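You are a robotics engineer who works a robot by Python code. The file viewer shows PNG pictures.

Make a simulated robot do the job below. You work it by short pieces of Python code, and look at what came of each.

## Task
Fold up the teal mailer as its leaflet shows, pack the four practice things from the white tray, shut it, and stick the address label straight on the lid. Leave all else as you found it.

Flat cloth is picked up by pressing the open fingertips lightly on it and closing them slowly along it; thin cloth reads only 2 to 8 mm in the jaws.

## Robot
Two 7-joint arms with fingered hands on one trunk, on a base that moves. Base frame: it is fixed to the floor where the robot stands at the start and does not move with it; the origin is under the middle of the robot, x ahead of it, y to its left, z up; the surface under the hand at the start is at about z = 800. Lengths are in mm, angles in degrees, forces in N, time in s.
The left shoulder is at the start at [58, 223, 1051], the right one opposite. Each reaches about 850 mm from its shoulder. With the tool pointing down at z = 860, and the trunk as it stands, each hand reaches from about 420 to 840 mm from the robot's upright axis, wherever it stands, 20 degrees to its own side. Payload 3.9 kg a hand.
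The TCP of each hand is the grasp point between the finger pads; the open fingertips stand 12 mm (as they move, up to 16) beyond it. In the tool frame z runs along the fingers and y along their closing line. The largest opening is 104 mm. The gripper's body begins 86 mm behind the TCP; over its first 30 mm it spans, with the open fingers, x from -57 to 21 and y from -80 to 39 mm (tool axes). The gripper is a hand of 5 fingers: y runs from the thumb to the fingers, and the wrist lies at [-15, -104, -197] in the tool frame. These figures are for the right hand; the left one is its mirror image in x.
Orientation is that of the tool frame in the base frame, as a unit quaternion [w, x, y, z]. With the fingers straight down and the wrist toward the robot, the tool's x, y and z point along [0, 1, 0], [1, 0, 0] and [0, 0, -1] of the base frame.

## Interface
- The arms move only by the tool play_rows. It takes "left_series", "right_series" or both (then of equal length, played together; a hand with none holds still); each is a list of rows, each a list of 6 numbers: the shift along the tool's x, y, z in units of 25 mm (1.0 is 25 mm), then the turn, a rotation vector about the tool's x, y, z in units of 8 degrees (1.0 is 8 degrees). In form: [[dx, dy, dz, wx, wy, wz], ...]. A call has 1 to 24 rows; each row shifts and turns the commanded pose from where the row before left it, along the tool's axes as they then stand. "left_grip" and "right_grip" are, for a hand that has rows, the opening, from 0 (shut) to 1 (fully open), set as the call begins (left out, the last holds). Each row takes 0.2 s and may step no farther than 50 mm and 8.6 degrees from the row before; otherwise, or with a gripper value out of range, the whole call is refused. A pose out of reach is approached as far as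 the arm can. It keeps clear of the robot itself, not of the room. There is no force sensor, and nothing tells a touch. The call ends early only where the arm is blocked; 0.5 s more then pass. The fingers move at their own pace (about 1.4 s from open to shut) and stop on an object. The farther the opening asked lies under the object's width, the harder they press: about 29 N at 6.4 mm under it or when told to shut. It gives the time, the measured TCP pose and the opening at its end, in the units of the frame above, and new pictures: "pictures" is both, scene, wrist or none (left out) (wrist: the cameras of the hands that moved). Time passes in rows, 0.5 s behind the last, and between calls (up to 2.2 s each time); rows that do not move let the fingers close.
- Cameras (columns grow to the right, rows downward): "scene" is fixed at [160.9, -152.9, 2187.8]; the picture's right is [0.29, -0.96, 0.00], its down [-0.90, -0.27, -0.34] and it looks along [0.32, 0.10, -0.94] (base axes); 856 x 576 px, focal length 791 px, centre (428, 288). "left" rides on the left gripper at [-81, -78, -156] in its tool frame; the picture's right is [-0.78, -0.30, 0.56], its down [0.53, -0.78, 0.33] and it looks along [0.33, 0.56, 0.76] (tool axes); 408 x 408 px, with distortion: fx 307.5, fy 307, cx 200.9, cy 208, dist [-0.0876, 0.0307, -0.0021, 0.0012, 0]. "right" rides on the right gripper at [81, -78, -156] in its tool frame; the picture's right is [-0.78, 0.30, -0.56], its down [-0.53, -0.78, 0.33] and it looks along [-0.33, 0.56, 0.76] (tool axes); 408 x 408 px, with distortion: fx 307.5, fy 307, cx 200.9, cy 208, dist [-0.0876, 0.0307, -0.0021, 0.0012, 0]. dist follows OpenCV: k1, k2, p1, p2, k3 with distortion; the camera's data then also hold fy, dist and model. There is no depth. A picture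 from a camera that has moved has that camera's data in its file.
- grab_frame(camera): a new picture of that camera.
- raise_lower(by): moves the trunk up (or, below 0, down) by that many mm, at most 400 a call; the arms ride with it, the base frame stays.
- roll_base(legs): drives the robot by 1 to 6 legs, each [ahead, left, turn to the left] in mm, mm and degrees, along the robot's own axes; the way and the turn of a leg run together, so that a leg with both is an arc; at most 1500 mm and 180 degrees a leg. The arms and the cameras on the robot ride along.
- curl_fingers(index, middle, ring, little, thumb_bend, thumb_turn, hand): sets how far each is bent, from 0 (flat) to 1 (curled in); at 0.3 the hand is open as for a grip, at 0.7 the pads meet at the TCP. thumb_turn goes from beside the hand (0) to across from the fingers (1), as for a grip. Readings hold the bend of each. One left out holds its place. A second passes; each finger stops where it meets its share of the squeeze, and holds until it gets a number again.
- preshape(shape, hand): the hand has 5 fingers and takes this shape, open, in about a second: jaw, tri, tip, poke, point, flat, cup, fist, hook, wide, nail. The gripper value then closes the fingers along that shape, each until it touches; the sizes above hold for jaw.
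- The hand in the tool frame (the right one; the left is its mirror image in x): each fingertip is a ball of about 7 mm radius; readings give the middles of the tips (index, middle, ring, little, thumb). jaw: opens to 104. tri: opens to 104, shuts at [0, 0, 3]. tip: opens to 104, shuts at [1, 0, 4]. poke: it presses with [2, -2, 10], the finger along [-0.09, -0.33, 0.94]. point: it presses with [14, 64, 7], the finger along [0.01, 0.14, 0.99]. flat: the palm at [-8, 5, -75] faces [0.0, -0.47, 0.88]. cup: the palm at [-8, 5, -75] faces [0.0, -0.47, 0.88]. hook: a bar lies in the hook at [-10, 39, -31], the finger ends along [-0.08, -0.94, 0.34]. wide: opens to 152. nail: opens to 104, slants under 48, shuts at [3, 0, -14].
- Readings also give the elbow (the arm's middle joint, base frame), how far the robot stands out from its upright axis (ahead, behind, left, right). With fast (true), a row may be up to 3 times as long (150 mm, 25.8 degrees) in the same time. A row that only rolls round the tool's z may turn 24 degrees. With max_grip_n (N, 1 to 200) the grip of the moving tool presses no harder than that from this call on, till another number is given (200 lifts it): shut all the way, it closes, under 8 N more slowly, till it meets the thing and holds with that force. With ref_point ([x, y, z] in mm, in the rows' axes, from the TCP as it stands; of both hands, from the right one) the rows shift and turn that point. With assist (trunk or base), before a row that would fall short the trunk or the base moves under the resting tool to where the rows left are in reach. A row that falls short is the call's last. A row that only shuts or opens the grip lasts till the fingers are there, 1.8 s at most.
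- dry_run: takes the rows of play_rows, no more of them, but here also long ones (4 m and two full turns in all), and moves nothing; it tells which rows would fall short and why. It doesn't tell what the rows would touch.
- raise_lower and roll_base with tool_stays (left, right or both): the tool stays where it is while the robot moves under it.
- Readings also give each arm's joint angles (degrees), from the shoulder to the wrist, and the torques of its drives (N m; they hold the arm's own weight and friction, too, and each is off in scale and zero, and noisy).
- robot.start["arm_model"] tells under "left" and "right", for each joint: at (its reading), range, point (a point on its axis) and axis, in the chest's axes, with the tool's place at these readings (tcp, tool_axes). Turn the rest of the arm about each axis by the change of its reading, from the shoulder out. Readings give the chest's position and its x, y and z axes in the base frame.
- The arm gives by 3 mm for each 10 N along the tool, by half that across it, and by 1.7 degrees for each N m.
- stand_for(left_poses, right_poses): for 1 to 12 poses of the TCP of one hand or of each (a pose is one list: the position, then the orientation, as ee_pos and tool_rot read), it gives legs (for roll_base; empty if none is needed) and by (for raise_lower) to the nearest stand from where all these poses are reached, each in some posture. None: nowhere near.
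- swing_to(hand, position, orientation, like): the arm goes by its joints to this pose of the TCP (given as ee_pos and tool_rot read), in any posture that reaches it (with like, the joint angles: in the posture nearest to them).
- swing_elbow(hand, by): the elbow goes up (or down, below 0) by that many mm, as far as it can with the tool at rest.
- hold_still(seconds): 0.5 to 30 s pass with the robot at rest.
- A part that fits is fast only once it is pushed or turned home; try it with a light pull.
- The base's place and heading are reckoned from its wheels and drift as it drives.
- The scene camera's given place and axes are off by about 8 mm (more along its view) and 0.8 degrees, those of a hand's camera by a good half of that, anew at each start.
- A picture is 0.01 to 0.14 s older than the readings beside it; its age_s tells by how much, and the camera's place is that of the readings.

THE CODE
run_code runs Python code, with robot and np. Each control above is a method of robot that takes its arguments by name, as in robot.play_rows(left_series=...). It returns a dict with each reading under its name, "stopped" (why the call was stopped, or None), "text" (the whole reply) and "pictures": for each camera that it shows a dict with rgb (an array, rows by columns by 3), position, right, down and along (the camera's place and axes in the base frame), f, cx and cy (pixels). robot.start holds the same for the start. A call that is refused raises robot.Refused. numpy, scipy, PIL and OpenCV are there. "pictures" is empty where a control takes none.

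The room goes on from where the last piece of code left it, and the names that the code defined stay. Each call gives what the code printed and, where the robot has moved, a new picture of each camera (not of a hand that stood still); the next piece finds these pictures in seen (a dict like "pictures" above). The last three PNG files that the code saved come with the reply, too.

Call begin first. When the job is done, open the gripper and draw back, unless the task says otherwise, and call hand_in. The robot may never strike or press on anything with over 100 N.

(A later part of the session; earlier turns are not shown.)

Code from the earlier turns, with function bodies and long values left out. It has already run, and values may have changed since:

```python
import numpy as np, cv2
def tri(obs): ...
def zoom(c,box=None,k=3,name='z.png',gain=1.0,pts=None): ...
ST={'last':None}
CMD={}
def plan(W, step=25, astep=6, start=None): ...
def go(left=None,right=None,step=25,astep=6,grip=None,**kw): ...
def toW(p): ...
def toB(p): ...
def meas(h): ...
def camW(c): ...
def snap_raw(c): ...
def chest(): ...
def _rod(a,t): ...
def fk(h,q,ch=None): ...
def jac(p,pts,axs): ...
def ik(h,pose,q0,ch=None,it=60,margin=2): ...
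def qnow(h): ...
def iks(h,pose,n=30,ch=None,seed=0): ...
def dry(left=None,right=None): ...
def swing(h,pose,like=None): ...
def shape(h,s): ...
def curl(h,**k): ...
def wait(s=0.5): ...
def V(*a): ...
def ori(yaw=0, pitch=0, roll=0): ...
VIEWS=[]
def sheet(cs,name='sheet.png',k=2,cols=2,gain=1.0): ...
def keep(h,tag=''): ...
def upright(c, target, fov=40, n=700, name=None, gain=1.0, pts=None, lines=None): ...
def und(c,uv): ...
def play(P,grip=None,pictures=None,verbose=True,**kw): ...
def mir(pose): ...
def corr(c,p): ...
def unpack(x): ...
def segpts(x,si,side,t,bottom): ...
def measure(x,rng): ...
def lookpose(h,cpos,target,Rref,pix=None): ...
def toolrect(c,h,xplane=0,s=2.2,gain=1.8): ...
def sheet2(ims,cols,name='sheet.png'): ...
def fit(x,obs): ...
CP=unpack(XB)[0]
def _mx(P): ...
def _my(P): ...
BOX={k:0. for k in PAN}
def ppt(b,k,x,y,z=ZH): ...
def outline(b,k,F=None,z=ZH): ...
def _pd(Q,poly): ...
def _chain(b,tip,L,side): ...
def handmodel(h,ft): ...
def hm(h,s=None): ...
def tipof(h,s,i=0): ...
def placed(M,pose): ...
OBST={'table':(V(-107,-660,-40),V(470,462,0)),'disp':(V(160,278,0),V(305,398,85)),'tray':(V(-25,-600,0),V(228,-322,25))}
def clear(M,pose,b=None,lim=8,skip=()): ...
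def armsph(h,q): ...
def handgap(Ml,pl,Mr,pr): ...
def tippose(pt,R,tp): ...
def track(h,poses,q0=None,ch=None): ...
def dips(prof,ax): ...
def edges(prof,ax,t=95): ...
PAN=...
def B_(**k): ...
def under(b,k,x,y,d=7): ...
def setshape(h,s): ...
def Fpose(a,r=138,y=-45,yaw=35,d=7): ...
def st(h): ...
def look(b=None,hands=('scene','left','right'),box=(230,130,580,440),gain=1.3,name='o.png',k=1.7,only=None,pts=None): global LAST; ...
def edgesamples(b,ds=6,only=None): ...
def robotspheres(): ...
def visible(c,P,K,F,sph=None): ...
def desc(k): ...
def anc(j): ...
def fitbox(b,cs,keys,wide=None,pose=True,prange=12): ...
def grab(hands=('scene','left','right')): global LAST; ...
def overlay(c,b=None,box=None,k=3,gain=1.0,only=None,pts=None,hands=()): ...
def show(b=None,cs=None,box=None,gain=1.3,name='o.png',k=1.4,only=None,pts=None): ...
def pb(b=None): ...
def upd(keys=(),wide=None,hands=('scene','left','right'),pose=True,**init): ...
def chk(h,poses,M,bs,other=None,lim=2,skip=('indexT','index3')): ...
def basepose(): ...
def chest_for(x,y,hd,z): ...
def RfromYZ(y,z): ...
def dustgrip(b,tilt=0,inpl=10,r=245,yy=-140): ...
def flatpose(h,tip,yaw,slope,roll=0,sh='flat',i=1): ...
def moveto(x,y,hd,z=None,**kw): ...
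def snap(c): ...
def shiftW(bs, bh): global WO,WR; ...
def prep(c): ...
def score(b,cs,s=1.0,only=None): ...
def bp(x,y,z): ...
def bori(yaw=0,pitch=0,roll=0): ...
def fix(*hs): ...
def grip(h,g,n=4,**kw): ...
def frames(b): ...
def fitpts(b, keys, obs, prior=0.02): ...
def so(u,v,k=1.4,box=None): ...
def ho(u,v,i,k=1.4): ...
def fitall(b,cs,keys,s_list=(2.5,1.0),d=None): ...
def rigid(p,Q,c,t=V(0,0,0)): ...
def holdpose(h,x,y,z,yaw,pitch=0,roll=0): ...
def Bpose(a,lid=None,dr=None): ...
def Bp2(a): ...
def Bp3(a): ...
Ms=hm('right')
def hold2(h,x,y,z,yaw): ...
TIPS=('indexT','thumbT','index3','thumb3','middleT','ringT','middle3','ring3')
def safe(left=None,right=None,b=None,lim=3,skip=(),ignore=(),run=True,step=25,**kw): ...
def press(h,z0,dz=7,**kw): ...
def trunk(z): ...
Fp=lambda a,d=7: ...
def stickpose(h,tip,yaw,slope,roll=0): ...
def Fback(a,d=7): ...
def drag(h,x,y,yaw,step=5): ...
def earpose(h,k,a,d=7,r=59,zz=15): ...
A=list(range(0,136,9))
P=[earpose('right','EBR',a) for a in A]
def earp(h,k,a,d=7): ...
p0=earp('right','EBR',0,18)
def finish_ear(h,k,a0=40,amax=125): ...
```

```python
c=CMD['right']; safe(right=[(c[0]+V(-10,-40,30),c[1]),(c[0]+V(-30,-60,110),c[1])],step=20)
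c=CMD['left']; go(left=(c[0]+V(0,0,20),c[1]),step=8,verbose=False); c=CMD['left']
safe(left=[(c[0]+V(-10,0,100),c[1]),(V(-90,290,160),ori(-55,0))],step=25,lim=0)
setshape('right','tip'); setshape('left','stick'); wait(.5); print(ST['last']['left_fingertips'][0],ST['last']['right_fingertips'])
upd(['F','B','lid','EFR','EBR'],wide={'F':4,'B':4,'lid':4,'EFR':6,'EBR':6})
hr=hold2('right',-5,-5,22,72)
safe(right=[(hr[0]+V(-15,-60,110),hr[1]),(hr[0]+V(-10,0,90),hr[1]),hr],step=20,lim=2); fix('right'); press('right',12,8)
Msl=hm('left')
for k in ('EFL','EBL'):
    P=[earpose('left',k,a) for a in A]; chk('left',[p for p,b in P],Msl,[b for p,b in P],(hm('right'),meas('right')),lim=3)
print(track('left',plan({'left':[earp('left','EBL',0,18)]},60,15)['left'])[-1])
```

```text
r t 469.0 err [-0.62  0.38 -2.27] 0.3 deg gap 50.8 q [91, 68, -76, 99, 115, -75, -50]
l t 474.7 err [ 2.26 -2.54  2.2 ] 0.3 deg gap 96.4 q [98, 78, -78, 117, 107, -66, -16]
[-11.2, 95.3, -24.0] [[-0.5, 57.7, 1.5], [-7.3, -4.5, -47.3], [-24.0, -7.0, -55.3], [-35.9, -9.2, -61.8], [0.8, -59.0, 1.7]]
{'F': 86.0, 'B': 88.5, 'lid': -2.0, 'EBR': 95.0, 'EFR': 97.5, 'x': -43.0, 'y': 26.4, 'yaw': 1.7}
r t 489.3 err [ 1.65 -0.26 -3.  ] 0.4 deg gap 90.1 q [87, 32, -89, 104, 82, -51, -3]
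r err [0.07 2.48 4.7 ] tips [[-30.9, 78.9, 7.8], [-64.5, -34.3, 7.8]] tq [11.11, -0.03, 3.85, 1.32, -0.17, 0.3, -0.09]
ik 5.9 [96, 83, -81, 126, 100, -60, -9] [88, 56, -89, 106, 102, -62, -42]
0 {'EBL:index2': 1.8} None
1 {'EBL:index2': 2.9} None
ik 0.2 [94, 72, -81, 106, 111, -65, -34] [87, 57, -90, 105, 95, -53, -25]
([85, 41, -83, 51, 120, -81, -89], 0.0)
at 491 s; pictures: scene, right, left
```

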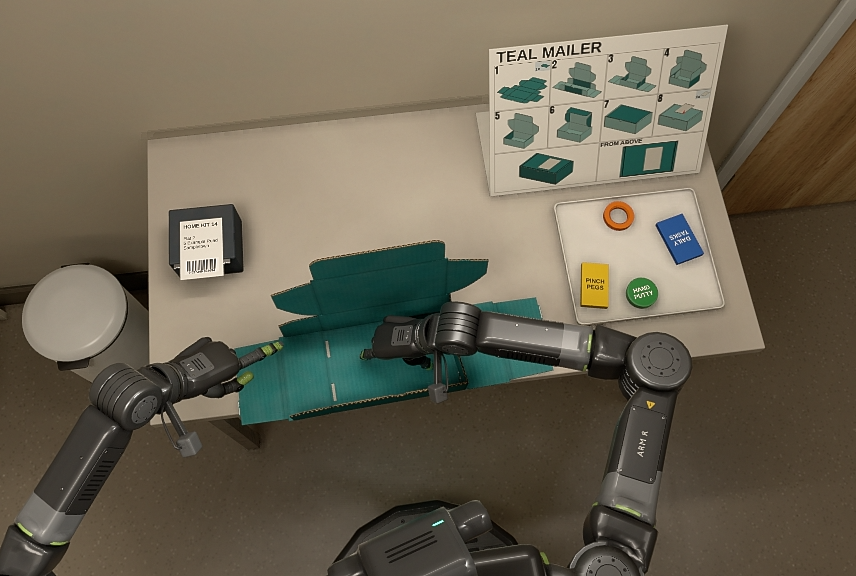

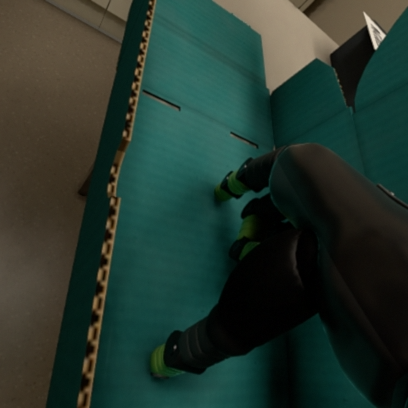

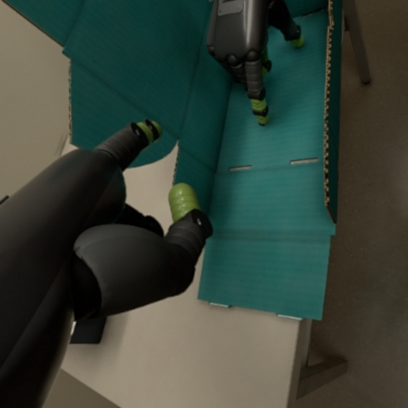

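```python
v0=corr(VIEWS[0],CP['left']); v3=corr(VIEWS[3],CP['left']); sc=snap('scene')
def refine(c,uv):
    g=cv2.cvtColor(c['rgb'],cv2.COLOR_RGB2GRAY); p=np.float32([[uv]]); return cv2.cornerSubPix(g,p,(3,3),(-1,-1),(3,40,.01))[0,0]
LAB={}
for nm,a,b,s_ in (('far right',(232.3,146.8),(290,137),(221,218)),('near right',(271,225.3),(332,200),(223,275)),('near left',(210.3,260.3),(250,248),(181,277))):
    o=[(v0,refine(v0,a)),(v3,refine(v3,b)),(sc,refine(sc,s_))]; LAB[nm]=tri(o)[0]; print(nm,tri(o))
print(tri([(v0,(296.5,210.5)),(v3,(367,213)),(sc,(243,272))]), tri([(v0,(238.5,124.5)),(v3,(301,118)),(sc,(233,204))]))
zoom(sc,(155,190,255,290),7,'z.png',gain=1.5)
```

```text
far right (array([248.45, 301.68,  75.72]), [0.9958658935905992, 1.6020400608127117, 0.7545095424919721])
near right (array([135.17, 305.46,  74.43]), [1.6620562874653302, 1.9315291704502169, 1.0363276038605695])
near left (array([138.16, 383.22,  73.45]), [1.1984659120089969, 1.6901704714383858, 0.7854483556544726])
(array([164.88, 283.82,   4.58]), [1.1236052298255068, 1.9392386814443026, 0.3081564091719445]) (array([275.28, 279.95,  69.52]), [1.8755470589581555, 3.0942217198668094, 0.937417536435337])
at 493 s; pictures: z.png
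```

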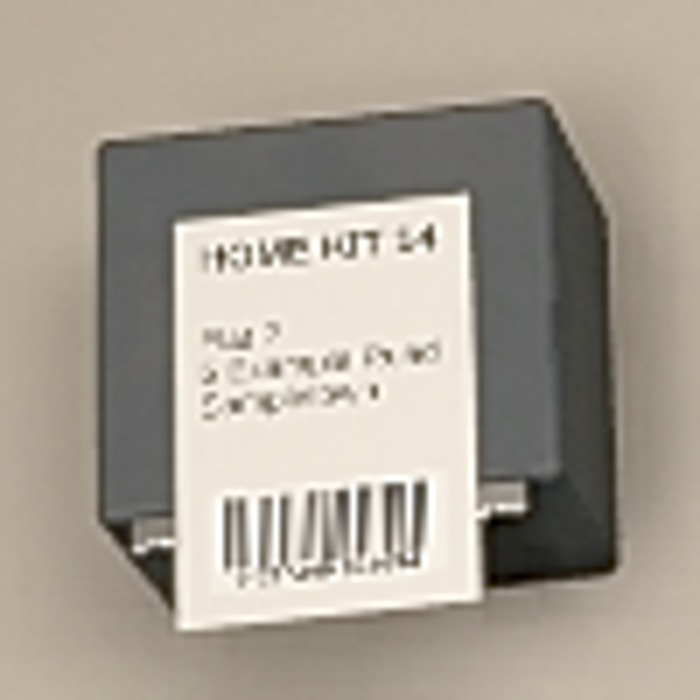

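```python
OBST['disp']=(V(162,278,0),V(280,410,75)); OBST['label']=(V(133,300,68),V(250,386,78))
p0=earp('left','EBL',0,18)
safe(left=[(p0[0]+V(-70,70,70),p0[1]),(p0[0]+V(-8,35,15),p0[1]),p0],step=20); fix('left')
P=[earpose('left','EBL',a) for a in A[:4]]; chk('left',[p for p,b in P],Msl,[b for p,b in P],lim=15,skip=('indexT','index3','index2'))
go(left=[earp('left','EBL',a) for a in range(0,36,5)],step=7); st('right')
upd(['EBL','B'],EBL=32,wide={'B':6,'EBL':30}); show(BOX)
```

```text
l t 499.3 err [0.29 1.02 3.13] 0.4 deg gap 50.7 q [86, 41, -84, 52, 120, -81, -88]
0 {'EBL:index1': 13.3, 'IL:thumbT': 14.2, 'table:thumb2': 14.6, 'table:thumb3': 13.7, 'table:thumbT': 13.2} None
1 {'EBL:index1': 13.8, 'IL:thumb2': 12.4, 'IL:thumb3': 11.2, 'IL:thumbT': 10.7, 'table:thumb3': 14.2, 'table:thumbT': 13.7} None
2 {'EBL:index1': 14.4, 'IL:thumb2': 12.7, 'IL:thumb3': 11.7, 'IL:thumbT': 11.2, 'table:thumb3': 14.7, 'table:thumbT': 14.2} None
3 {'IL:thumb2': 13.2, 'IL:thumb3': 12.2, 'IL:thumbT': 11.6, 'table:thumbT': 14.6} None
ik 0.3 [85, 44, -84, 57, 120, -80, -87] [84, 55, -85, 77, 118, -69, -72]
l t 504.0 err [ 0.25  0.13 -2.66] 0.3 deg gap 48.8 q [84, 57, -86, 83, 116, -66, -67]
r err [0.51 2.72 7.9 ] tips [[-34.1, 73.5, 8.1], [-65.2, -29.2, 10.5]] tq [10.64, 0.96, 2.2, 0.76, -0.19, -0.88, -0.07]
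{'F': 86.0, 'B': 93.0, 'lid': -2.0, 'EBL': 30.0, 'EBR': 95.0, 'EFR': 97.5, 'x': -43.8, 'y': 25.0, 'yaw': 2.0}
at 504 s; pictures: scene, right, left, o.png
```

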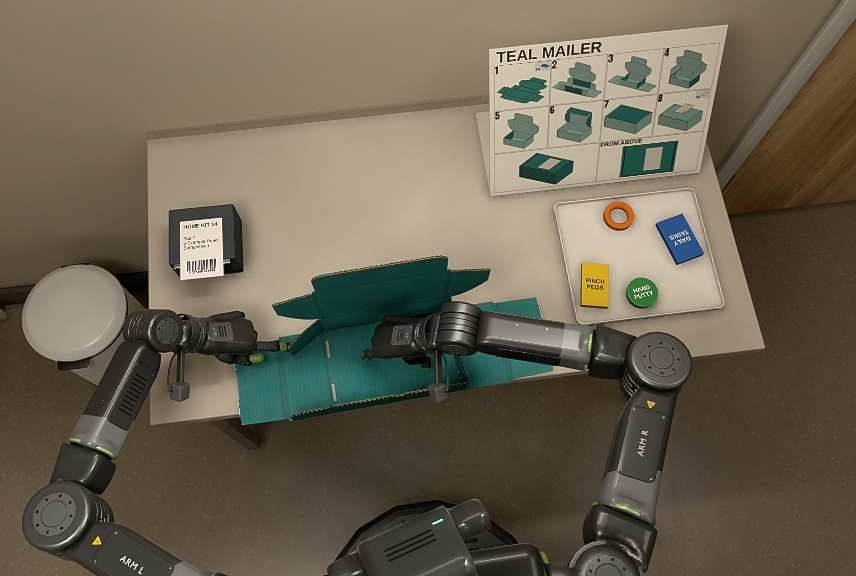

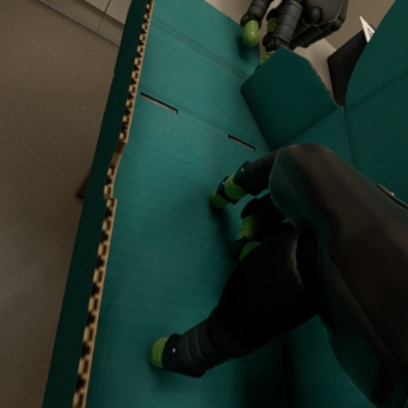

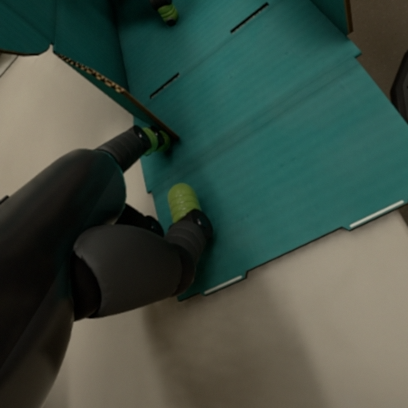

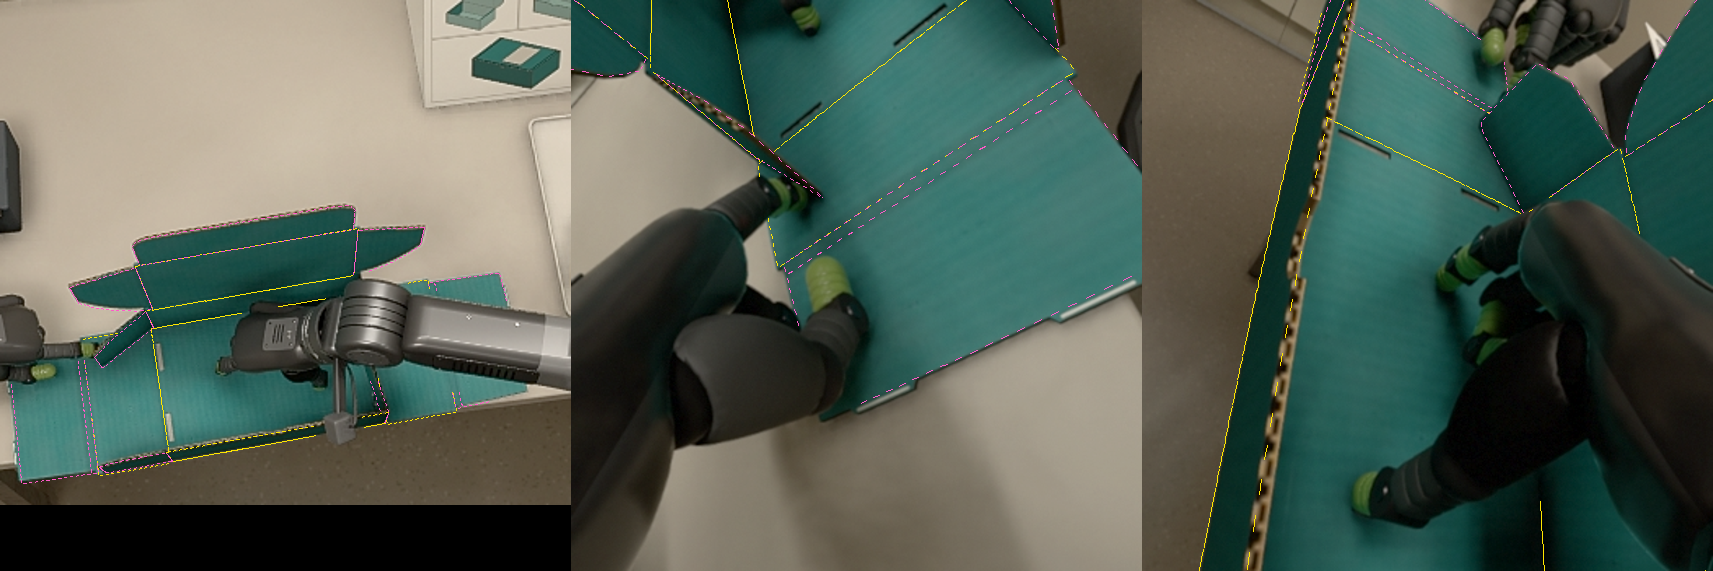

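```python
finish_ear('left','EBL',amax=124)
def earpose(h,k,a,d=7,r=59,zz=15):
    sg=1 if k[2]=='L' else -1; fx=-1 if k[1]=='F' else 1
    b=B_(**{k:a}); b[k[1]]=min(b[k[1]],np.interp(a,[0,40],[97,92]))
    if k[1]=='F': yaw=np.interp(a,[0,45,90,135],[58,64,76,86]); sl=np.interp(a,[0,90,135],[42,44,46])
    else: yaw=np.interp(a,[0,45,90,135],[96,82,74,70]); sl=np.interp(a,[0,90,135],[39,41,43]); r=np.interp(a,[0,30],[63,59])
    tip=under(b,k,fx*(77+zz),sg*(117.7+r),d)
    return stickpose(h,tip,-sg*yaw,sl),b
P=[earpose('left','EFL',a) for a in A]; chk('left',[p for p,b in P],Msl,[b for p,b in P],(hm('right'),meas('right')),lim=3)
```

```text
l t 508.9 err [-0.51 -0.46 -1.74] 0.1 deg gap 50.0 q [87, 63, -91, 103, 105, -53, -41]
{'F': 86.0, 'B': 93.0, 'lid': -2.0, 'EBL': 87.0, 'EBR': 95.0, 'EFR': 97.5, 'x': -42.9, 'y': 26.2, 'yaw': 1.5}
l t 513.7 err [ 0.65 -2.12 -2.65] 0.2 deg gap 55.3 q [88, 58, -92, 106, 97, -52, -27]
{'F': 86.0, 'B': 94.5, 'lid': -2.0, 'EBL': 143.0, 'EBR': 95.0, 'EFR': 97.5, 'x': -43.4, 'y': 22.8, 'yaw': 1.5}
l t 517.8 err [ 1.12 -3.86 -0.8 ] 0.3 deg gap 51.8 q [85, 62, -88, 98, 108, -57, -48]
{'F': 86.0, 'B': 99.5, 'lid': -2.0, 'EBL': 96.0, 'EBR': 95.0, 'EFR': 97.5, 'x': -44.1, 'y': 26.3, 'yaw': 1.8}
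0 {'EFL:index2': 2.0} None
ik 0.2 [85, 71, -90, 111, 102, -52, -38] [88, 57, -90, 108, 101, -61, -39]
at 518 s; pictures: scene, left, o.png
```

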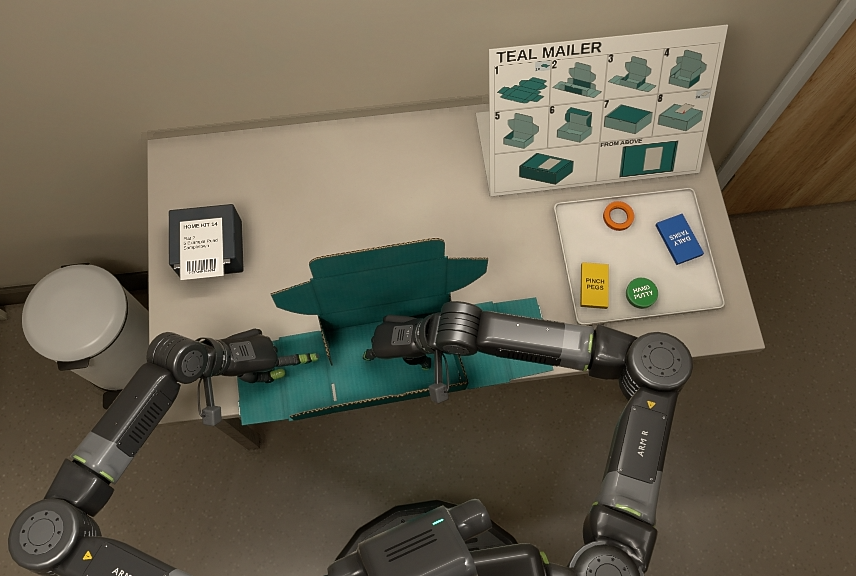

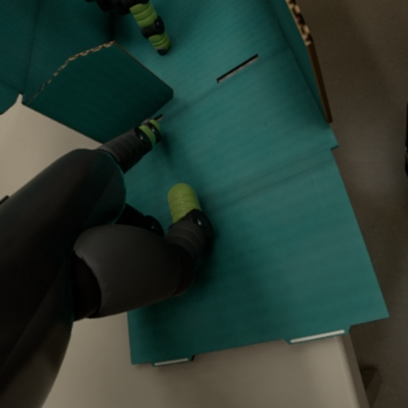

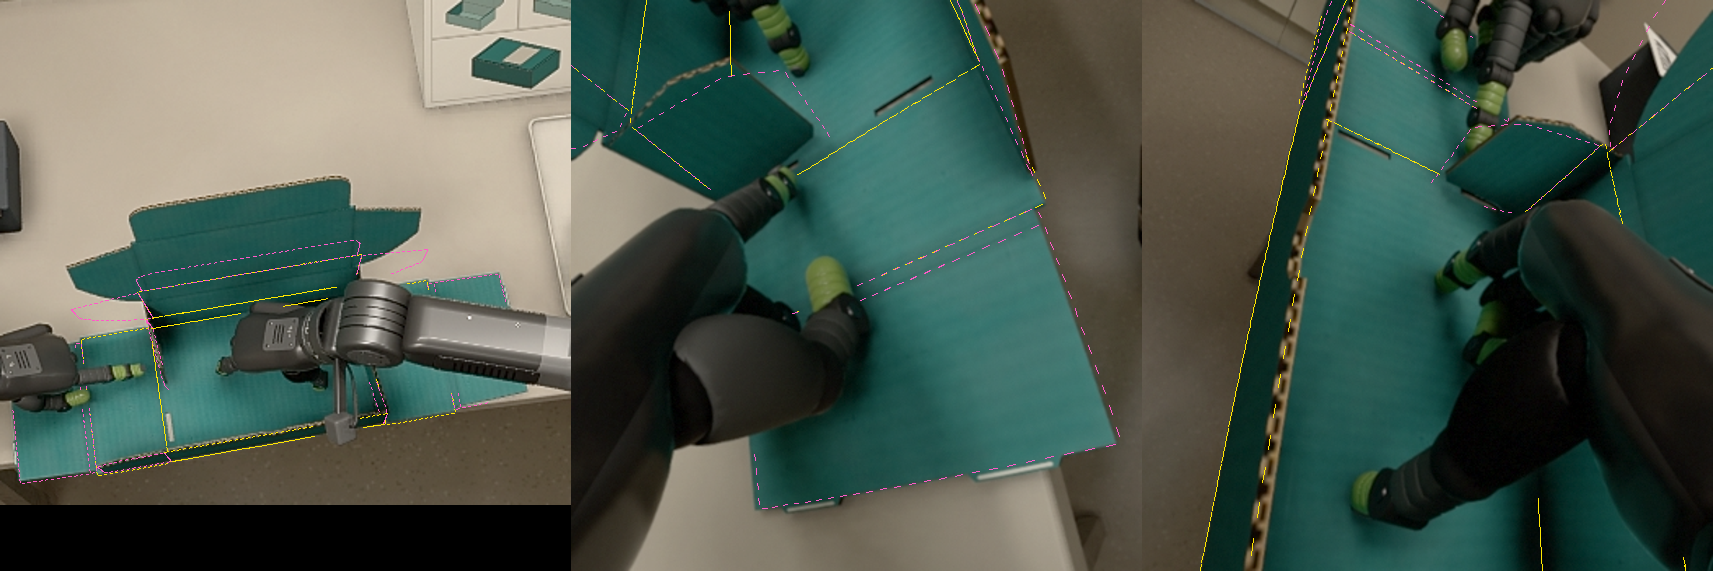

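```python
upd(['B','EBL'],B=88,EBL=96,x=-43,y=26,wide={'B':2,'EBL':10})
p0=earp('left','EFL',0,25); c=CMD['left']
safe(left=[(c[0]+V(-20,40,70),c[1]),(p0[0]+V(0,10,85),p0[1]),p0,earp('left','EFL',0,12)],step=20); fix('left')
go(left=[earp('left','EFL',a) for a in range(0,36,5)],step=7); st('right')
upd(['EFL','F'],EFL=32,wide={'F':6,'EFL':30}); show(BOX)
```

```text
{'F': 86.0, 'B': 87.5, 'lid': -2.0, 'EBL': 95.5, 'EBR': 95.0, 'EFR': 97.5, 'x': -43.7, 'y': 24.3, 'yaw': 1.7}
l t 526.4 err [ 1.35 -0.56 -2.79] 0.4 deg gap 51.8 q [78, 89, -90, 134, 83, -44, -13]
l t 529.8 err [-1.17 -1.55 -0.89] 0.0 deg gap 54.1 q [83, 81, -90, 124, 92, -49, -22]
r err [0.42 2.53 8.1 ] tips [[-33.3, 72.5, 8.7], [-65.7, -29.5, 9.9]] tq [9.8, 1.2, 2.18, 1.43, -0.01, -0.68, -0.11]
{'F': 91.5, 'B': 87.5, 'lid': -2.0, 'EBL': 95.5, 'EFL': 41.0, 'EBR': 95.0, 'EFR': 97.5, 'x': -43.7, 'y': 27.0, 'yaw': 1.6}
at 530 s; pictures: scene, left, o.png
```

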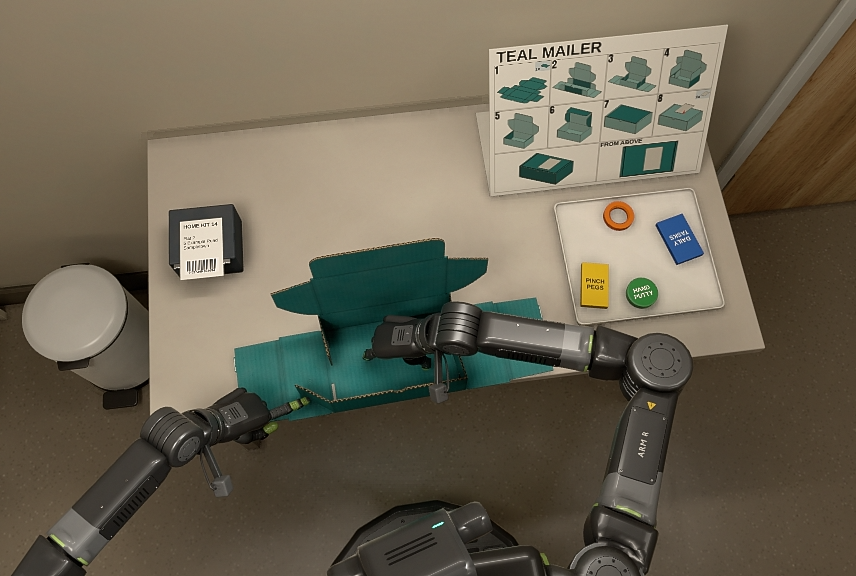

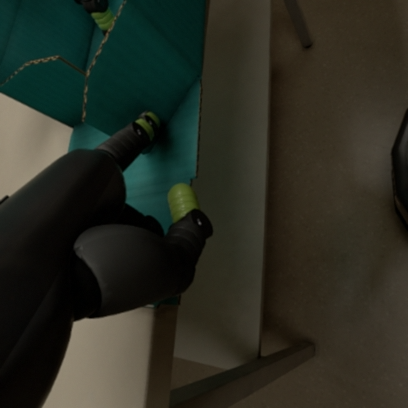

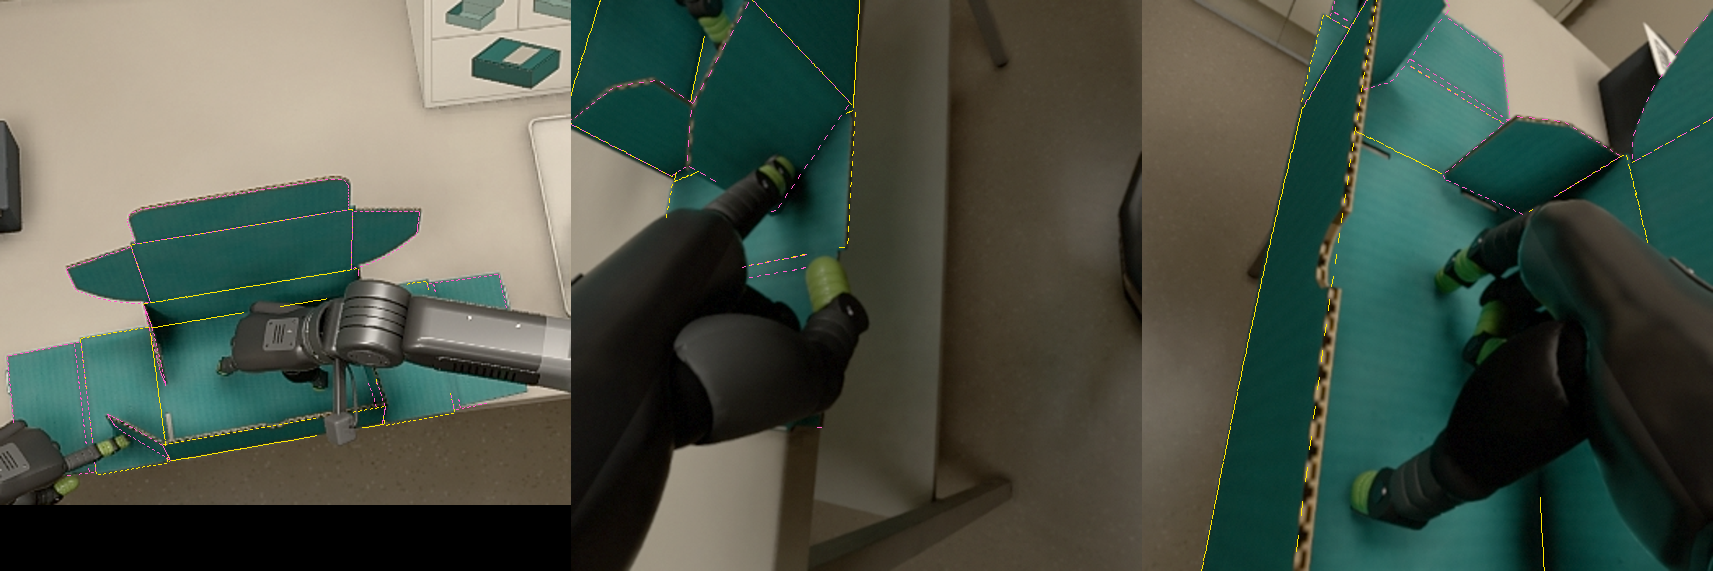

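```python
BOX['F']=90
finish_ear('left','EFL',amax=122)
```

```text
l t 535.3 err [-2.89 -1.05  1.11] 0.1 deg gap 48.0 q [89, 67, -92, 112, 100, -55, -34]
{'F': 90.5, 'B': 87.5, 'lid': -2.0, 'EBL': 95.5, 'EFL': 81.5, 'EBR': 95.0, 'EFR': 97.5, 'x': -42.7, 'y': 24.8, 'yaw': 1.6}
l t 540.2 err [-2.06 -1.18 -1.54] 0.4 deg gap 48.9 q [89, 59, -92, 108, 101, -59, -38]
{'F': 90.5, 'B': 87.5, 'lid': -2.0, 'EBL': 95.5, 'EFL': 120.5, 'EBR': 95.0, 'EFR': 97.5, 'x': -43.5, 'y': 24.4, 'yaw': 1.6}
l t 544.5 err [-0.82 -3.3  -1.23] 0.3 deg gap 53.2 q [87, 72, -91, 116, 98, -54, -30]
{'F': 88.0, 'B': 87.5, 'lid': -2.0, 'EBL': 95.5, 'EFL': 93.5, 'EBR': 95.0, 'EFR': 97.5, 'x': -44.0, 'y': 25.8, 'yaw': 1.5}
at 545 s; pictures: scene, left, o.png
```

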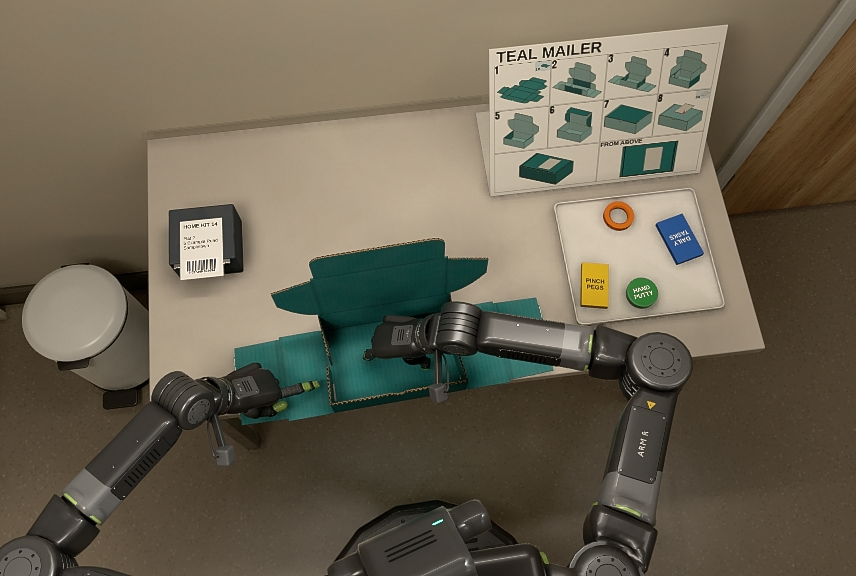

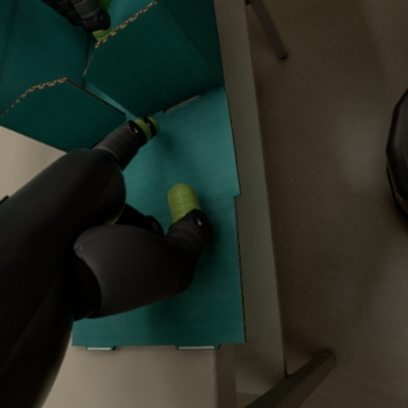

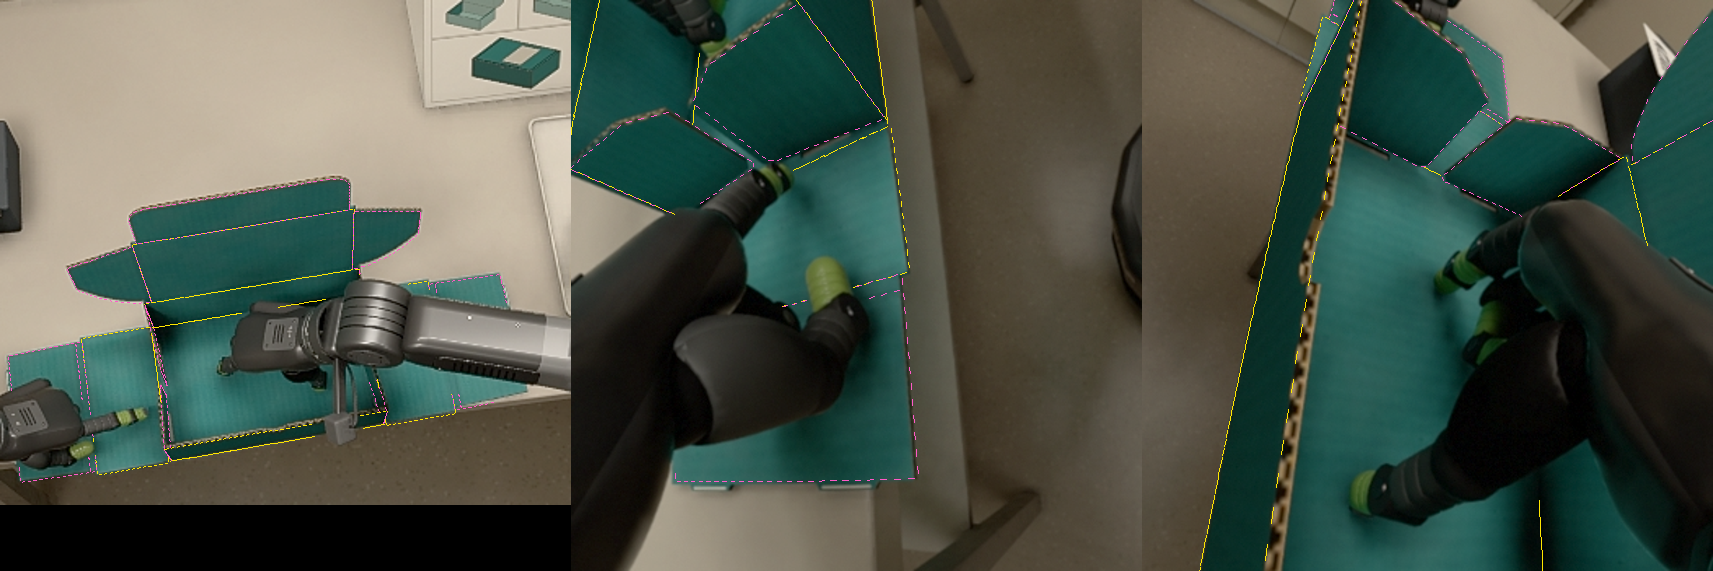

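```python
def sidelift(h,a,d=7,xb=None,th=None):
    S='L' if h=='left' else 'R'; sg=1 if S=='L' else -1
    th=np.interp(a,[0,25],[0,18]) if th is None else th
    b=B_(**{'S'+S:a,'P'+S:th/2,'I'+S:th/2})
    xb=np.interp(a,[0,8,25],[XB0,XB0,-42]) if xb is None else xb
    tip=under(b,'I'+S,xb,sg*250,d)
    return stickpose(h,tip,-sg*np.interp(a,[0,45,90],[15,22,40]),np.interp(a,[0,30,90],[-14,-4,12])),b
XB0=-63
print(under(BOX,'IL',XB0,250),ppt(BOX,'IL',-73,250))
AS=[0,4,8,14,20,30,40,50,60,70,80,90]; P=[sidelift('left',a) for a in AS]
chk('left',[p for p,b in P],Msl,[b for p,b in P],(hm('right'),meas('right')),lim=3,skip=())
p0=sidelift('left',0,d=14)[0]; c=CMD['left']
pre=[(c[0]+V(-20,40,50),c[1]),(p0[0]+V(-25,30,70),ori(-35,25)),(p0[0]+V(-35,0,0),p0[1]),p0]
safe(left=pre,run=False,lim=2)
```

```text
[-113.56  274.01   -7.  ] [-123.55  273.74    1.5 ]
0 {'IL:index2': 1.4, 'IL:index3': -0.5, 'IL:indexT': -0.1, 'table:indexT': -2.1} None
1 {'IL:index2': 1.6, 'IL:index3': -0.3, 'IL:indexT': 0.0, 'table:indexT': -0.3} None
2 {'IL:index2': 1.9, 'IL:index3': -0.0, 'IL:indexT': 0.1} None
3 {'IL:index2': 0.5, 'IL:index3': 0.3, 'IL:indexT': 0.3} None
4 {'IL:index2': 1.3, 'IL:index3': 0.8, 'IL:indexT': 0.4} None
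5 {'IL:index2': 2.6, 'IL:index3': 1.4, 'IL:indexT': 0.6} None
6 {'IL:index3': 2.0, 'IL:indexT': 0.8} None
7 {'IL:index3': 2.7, 'IL:indexT': 1.0} None
8 {'IL:indexT': 1.2} None
9 {'IL:indexT': 1.3} None
10 {'IL:indexT': 1.5} None
11 {'IL:indexT': 1.6} None
ik 18.4 [81, 80, -93, 121, 91, -36, -27] [-26, 105, 4, 142, 162, 17, -77]
n 42 {'l table:indexT': (-2.4, 41), 'left ik': (46.6, [111, 114, -145, 132, 162, -1, -108])}
Traceback (most recent call last):
  File "code70", line 15, in <module>
    safe(left=pre,run=False,lim=2)
    ~~~~^^^^^^^^^^^^^^^^^^^^^^^^^^
  File "code49", line 18, in safe
    if bad: print('n',n,bad); raise RuntimeError('unsafe')
                              ^^^^^^^^^^^^^^^^^^^^^^^^^^^^
RuntimeError: unsafe
at 545 s; pictures: none, as the robot has not moved
```

```python
def clear(M,pose,b=None,lim=8,skip=()):
    P=placed(M,pose); r=M[0][:,3]; out={}
    def add(k,d):
        for i in np.where(d<lim)[0]:
            if M[1][i] in skip: continue
            key=k+':'+M[1][i]; out[key]=min(out.get(key,99),round(float(d[i]),1))
    if b is not None:
        for k,(t,R) in frames(b).items(): add(k,_pd((P-t)@R,PAN[k][3])-r)
    for k,(lo,hi) in OBST.items():
        Q=P-np.outer(P[:,1]*.01875,V(1,0,0)) if k=='table' else P
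        add(k,np.linalg.norm(np.maximum(0,np.maximum(lo-Q,Q-hi)),axis=1)-r)
    n=V(-np.cos(np.radians(30)),0,np.sin(np.radians(30))); d=(P-V(250,0,0))@n-r; d=np.hypot(np.maximum(d,0),np.maximum(0,P[:,1]+200-r)); add('leaflet',d)
    return out
OBST['table']=(V(-108.5,-660,-40),V(470,462,0))
c=CMD['left']; safe(left=(c[0]+V(-20,50,70),c[1]),step=20)
go(right=(CMD['right'][0]+V(0,0,25),CMD['right'][1]),step=8,verbose=False)
grip('right',.75,n=3)
c=CMD['right']; safe(right=(c[0]+V(0,0,85),c[1]),step=20)
moveto(-555,25,0,400)
print(meas('left')[0],meas('right')[0])
cs=grab(); bs=fitbox(BOX,cs[:1],[]); pb(bs); bh=fitbox(bs,cs[1:],[]); pb(bh); show(bh)
```

```text
l t 549.0 err [-1.11 -2.81 -0.83] 0.3 deg gap 50.4 q [92, 81, -84, 117, 108, -65, -37]
r t 551.6 err [-0.49  1.31  1.3 ] 0.1 deg gap 76.3 q [89, 32, -88, 104, 83, -52, -2]
r t 553.1 err [-0.54  1.66  0.9 ] 0.1 deg gap 76.3 q [96, 32, -83, 105, 92, -59, -1]
None (np.float64(-554.0770290034613), np.float64(30.261214962700592), np.float64(-0.05882891238528387))
None [-580.6   26.3  403.7]
[-166.15  326.34   73.7 ] [-98.01  31.8  112.8 ]
{'F': 88.0, 'B': 87.5, 'lid': -2.0, 'EBL': 95.5, 'EFL': 93.5, 'EBR': 95.0, 'EFR': 97.5, 'x': -43.8, 'y': 24.7, 'yaw': 1.8}
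{'F': 88.0, 'B': 87.5, 'lid': -2.0, 'EBL': 95.5, 'EFL': 93.5, 'EBR': 95.0, 'EFR': 97.5, 'x': -43.2, 'y': 25.9, 'yaw': 1.8}
at 557 s; pictures: scene, right, left, o.png
```

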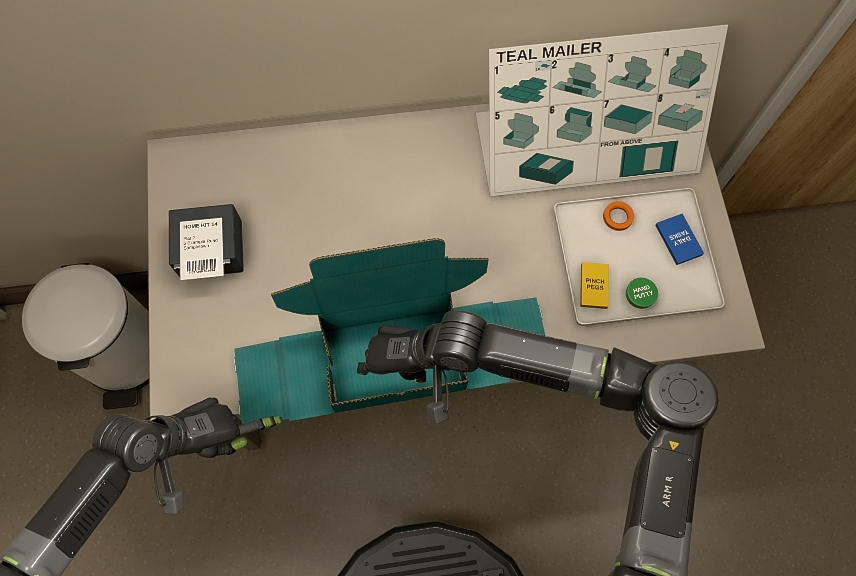

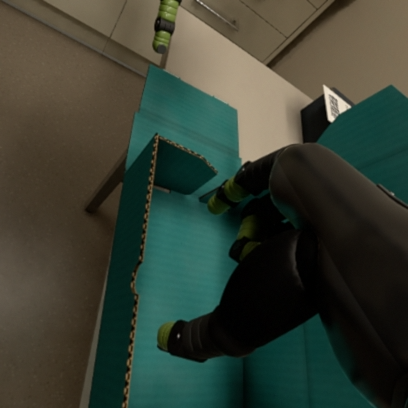

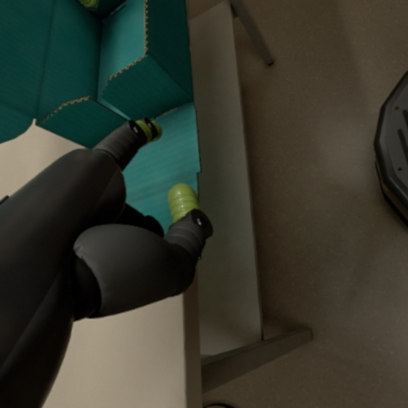

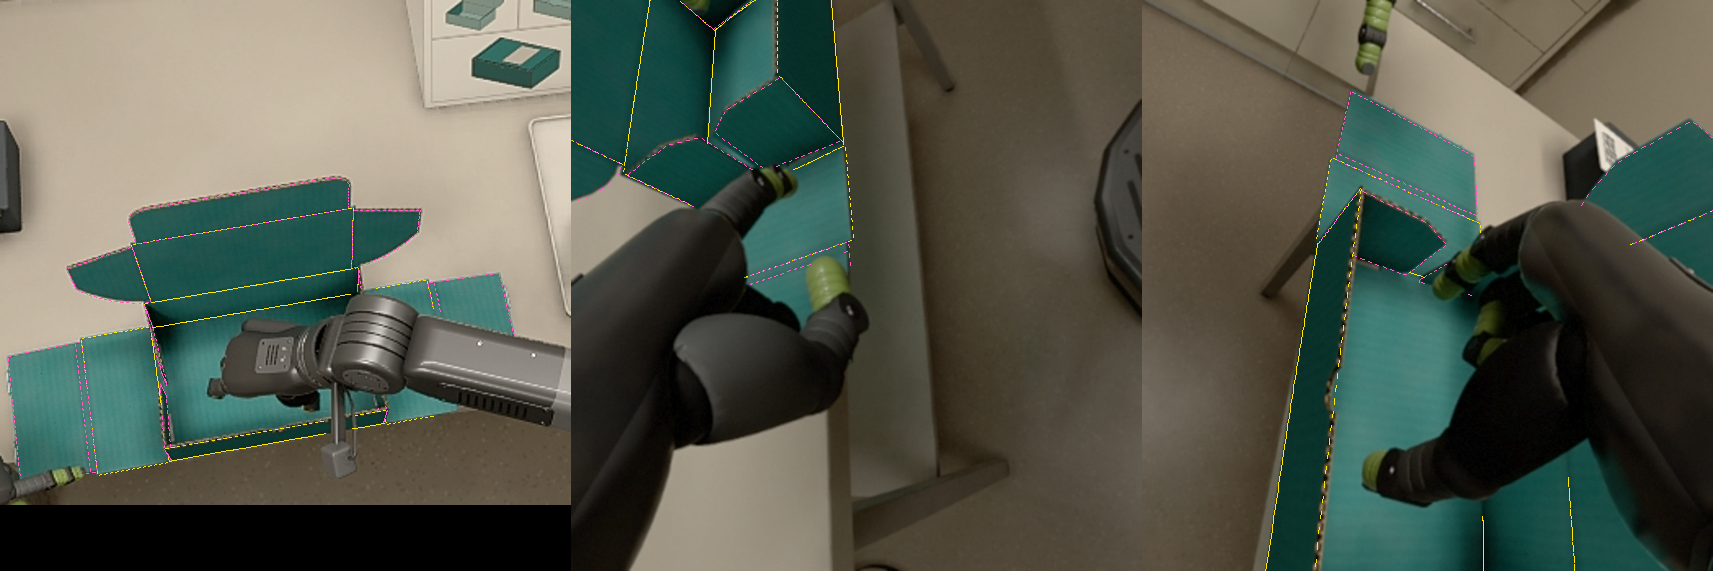

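```python
hr=hold2('right',-8,-36,22,66)
safe(right=[(hr[0]+V(0,0,88),hr[1]),hr],step=20,lim=2); fix('right'); press('right',12,8)
P=[sidelift('left',a) for a in AS]
chk('left',[p for p,b in P],Msl,[b for p,b in P],(hm('right'),meas('right')),lim=3,skip=('indexT','index3','index2'))
p0=sidelift('left',0,d=14)[0]; c=CMD['left']
safe(left=[(p0[0]+V(-30,30,70),ori(-30,28)),(p0[0]+V(-35,0,0),p0[1])],lim=2,step=20); fix('left')
safe(left=p0,lim=1,step=10)
go(left=[sidelift('left',a)[0] for a in (0,4,8,12,16,20,25,30,35,40)],step=9); st('right')
upd(['SL','PL','IL'],SL=40,PL=8,IL=8,wide={'SL':12,'PL':12,'IL':12}); show(BOX)
```

```text
r t 559.6 err [0.99 1.01 3.2 ] 0.3 deg gap 76.3 q [72, 29, -92, 82, 87, -41, -20]
r err [1.39 0.93 8.3 ] tips [[-32.5, 32.6, 9.0], [-69.0, -53.0, 9.0]] tq [8.21, 1.95, 0.94, -0.26, -0.85, -0.54, -0.36]
ik 0.2 [69, 76, -96, 108, 103, -30, -46] [63, 68, -101, 121, 162, 20, -92]
l t 565.5 err [-0.13 -1.59  1.38] 0.3 deg gap 50.4 q [-20, 5, 14, 82, 138, -39, -136]
l t 567.5 err [-1.91  0.87 -0.92] 0.1 deg gap 50.4 q [-15, 6, 13, 78, 137, -38, -134]
l t 572.6 err [-0.    2.14 -0.01] 0.4 deg gap 48.9 q [-16, 47, -18, 112, 137, 9, -99]
r err [-0.26  2.6   8.2 ] tips [[-34.2, 31.9, 9.2], [-67.3, -48.2, 9.0]] tq [8.35, 1.75, 0.63, 0.15, -0.8, -0.63, -0.3]
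{'F': 88.0, 'B': 87.5, 'lid': -2.0, 'EBL': 95.5, 'EFL': 93.5, 'SL': 42.0, 'PL': -0.5, 'IL': 8.5, 'EBR': 95.0, 'EFR': 97.5, 'x': -44.5, 'y': 26.1, 'yaw': 1.8}
at 573 s; pictures: scene, right, left, o.png
```

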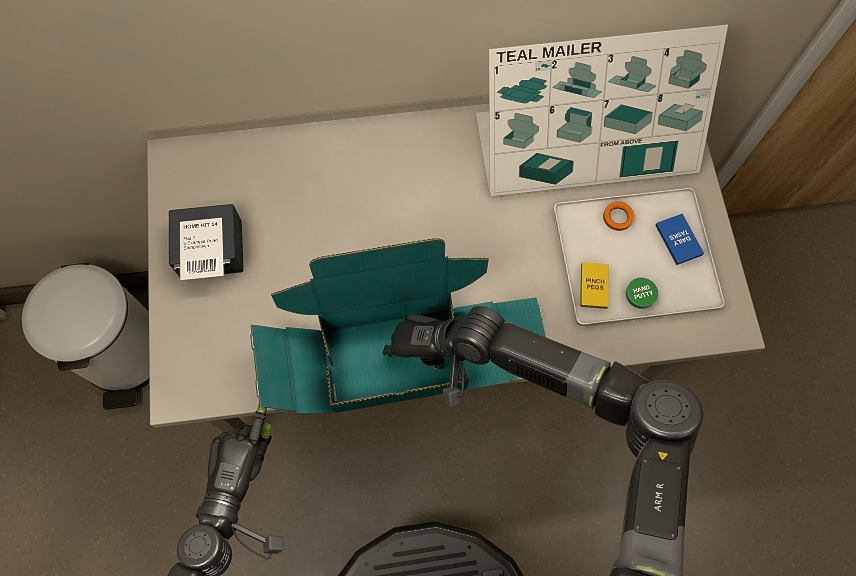

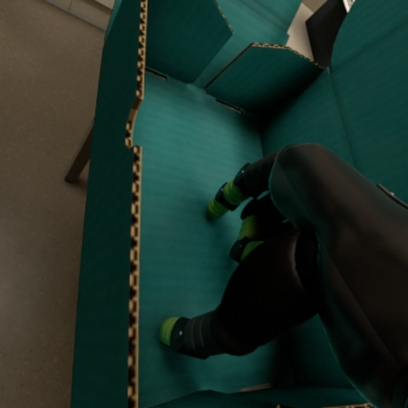

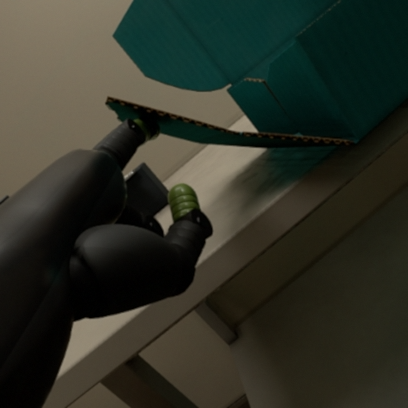

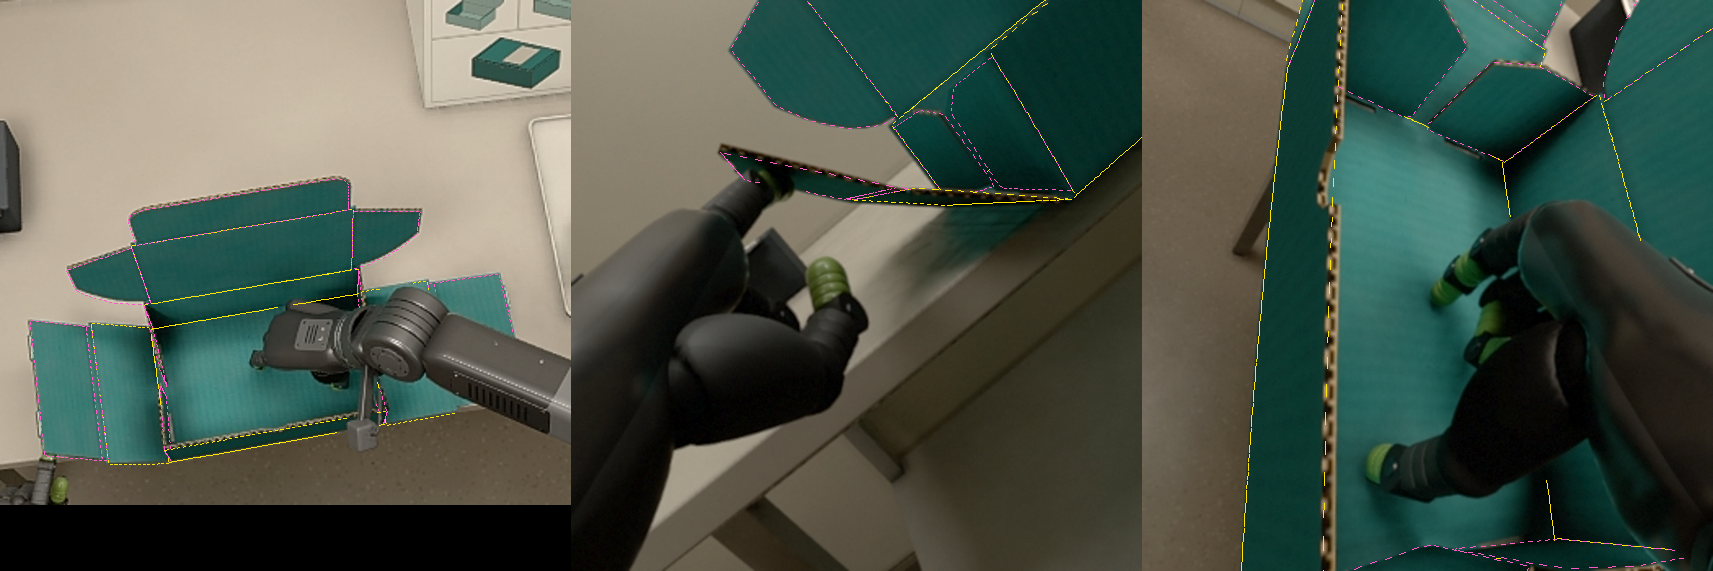

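```python
path=[sidelift('left',a,th=16)[0] for a in range(45,91,5)]+[sidelift('left',90,th=t)[0] for t in (22,28)]
dry(left=path)
go(left=path,step=10); st('right')
upd(['SL','PL','IL','F','B'],SL=88,PL=12,IL=12,wide={'SL':8,'PL':12,'IL':14,'F':4,'B':2}); show(BOX)
```

```text
every row is in reach
left fingertips at the last pose, as now bent (base frame): [[388.0, 90.0, 922.0], [289.0, 127.0, 916.0], [288.0, 143.0, 919.0], [289.0, 155.0, 923.0], [329.0, 89.0, 905.0]]
l t 577.5 err [ 1.13  1.11 -0.81] 0.5 deg gap 48.9 q [62, 67, -100, 122, 162, 21, -92]
r err [ 0.13  1.53 10.1 ] tips [[-33.8, 30.8, 11.1], [-68.4, -50.3, 11.2]] tq [8.37, 1.99, 0.36, 0.01, -0.82, -0.6, -0.36]
{'F': 88.0, 'B': 87.5, 'lid': -2.0, 'EBL': 95.5, 'EFL': 93.5, 'SL': 90.0, 'PL': 8.0, 'IL': 12.0, 'EBR': 95.0, 'EFR': 97.5, 'x': -44.5, 'y': 25.7, 'yaw': 2.0}
at 578 s; pictures: scene, left, o.png
```

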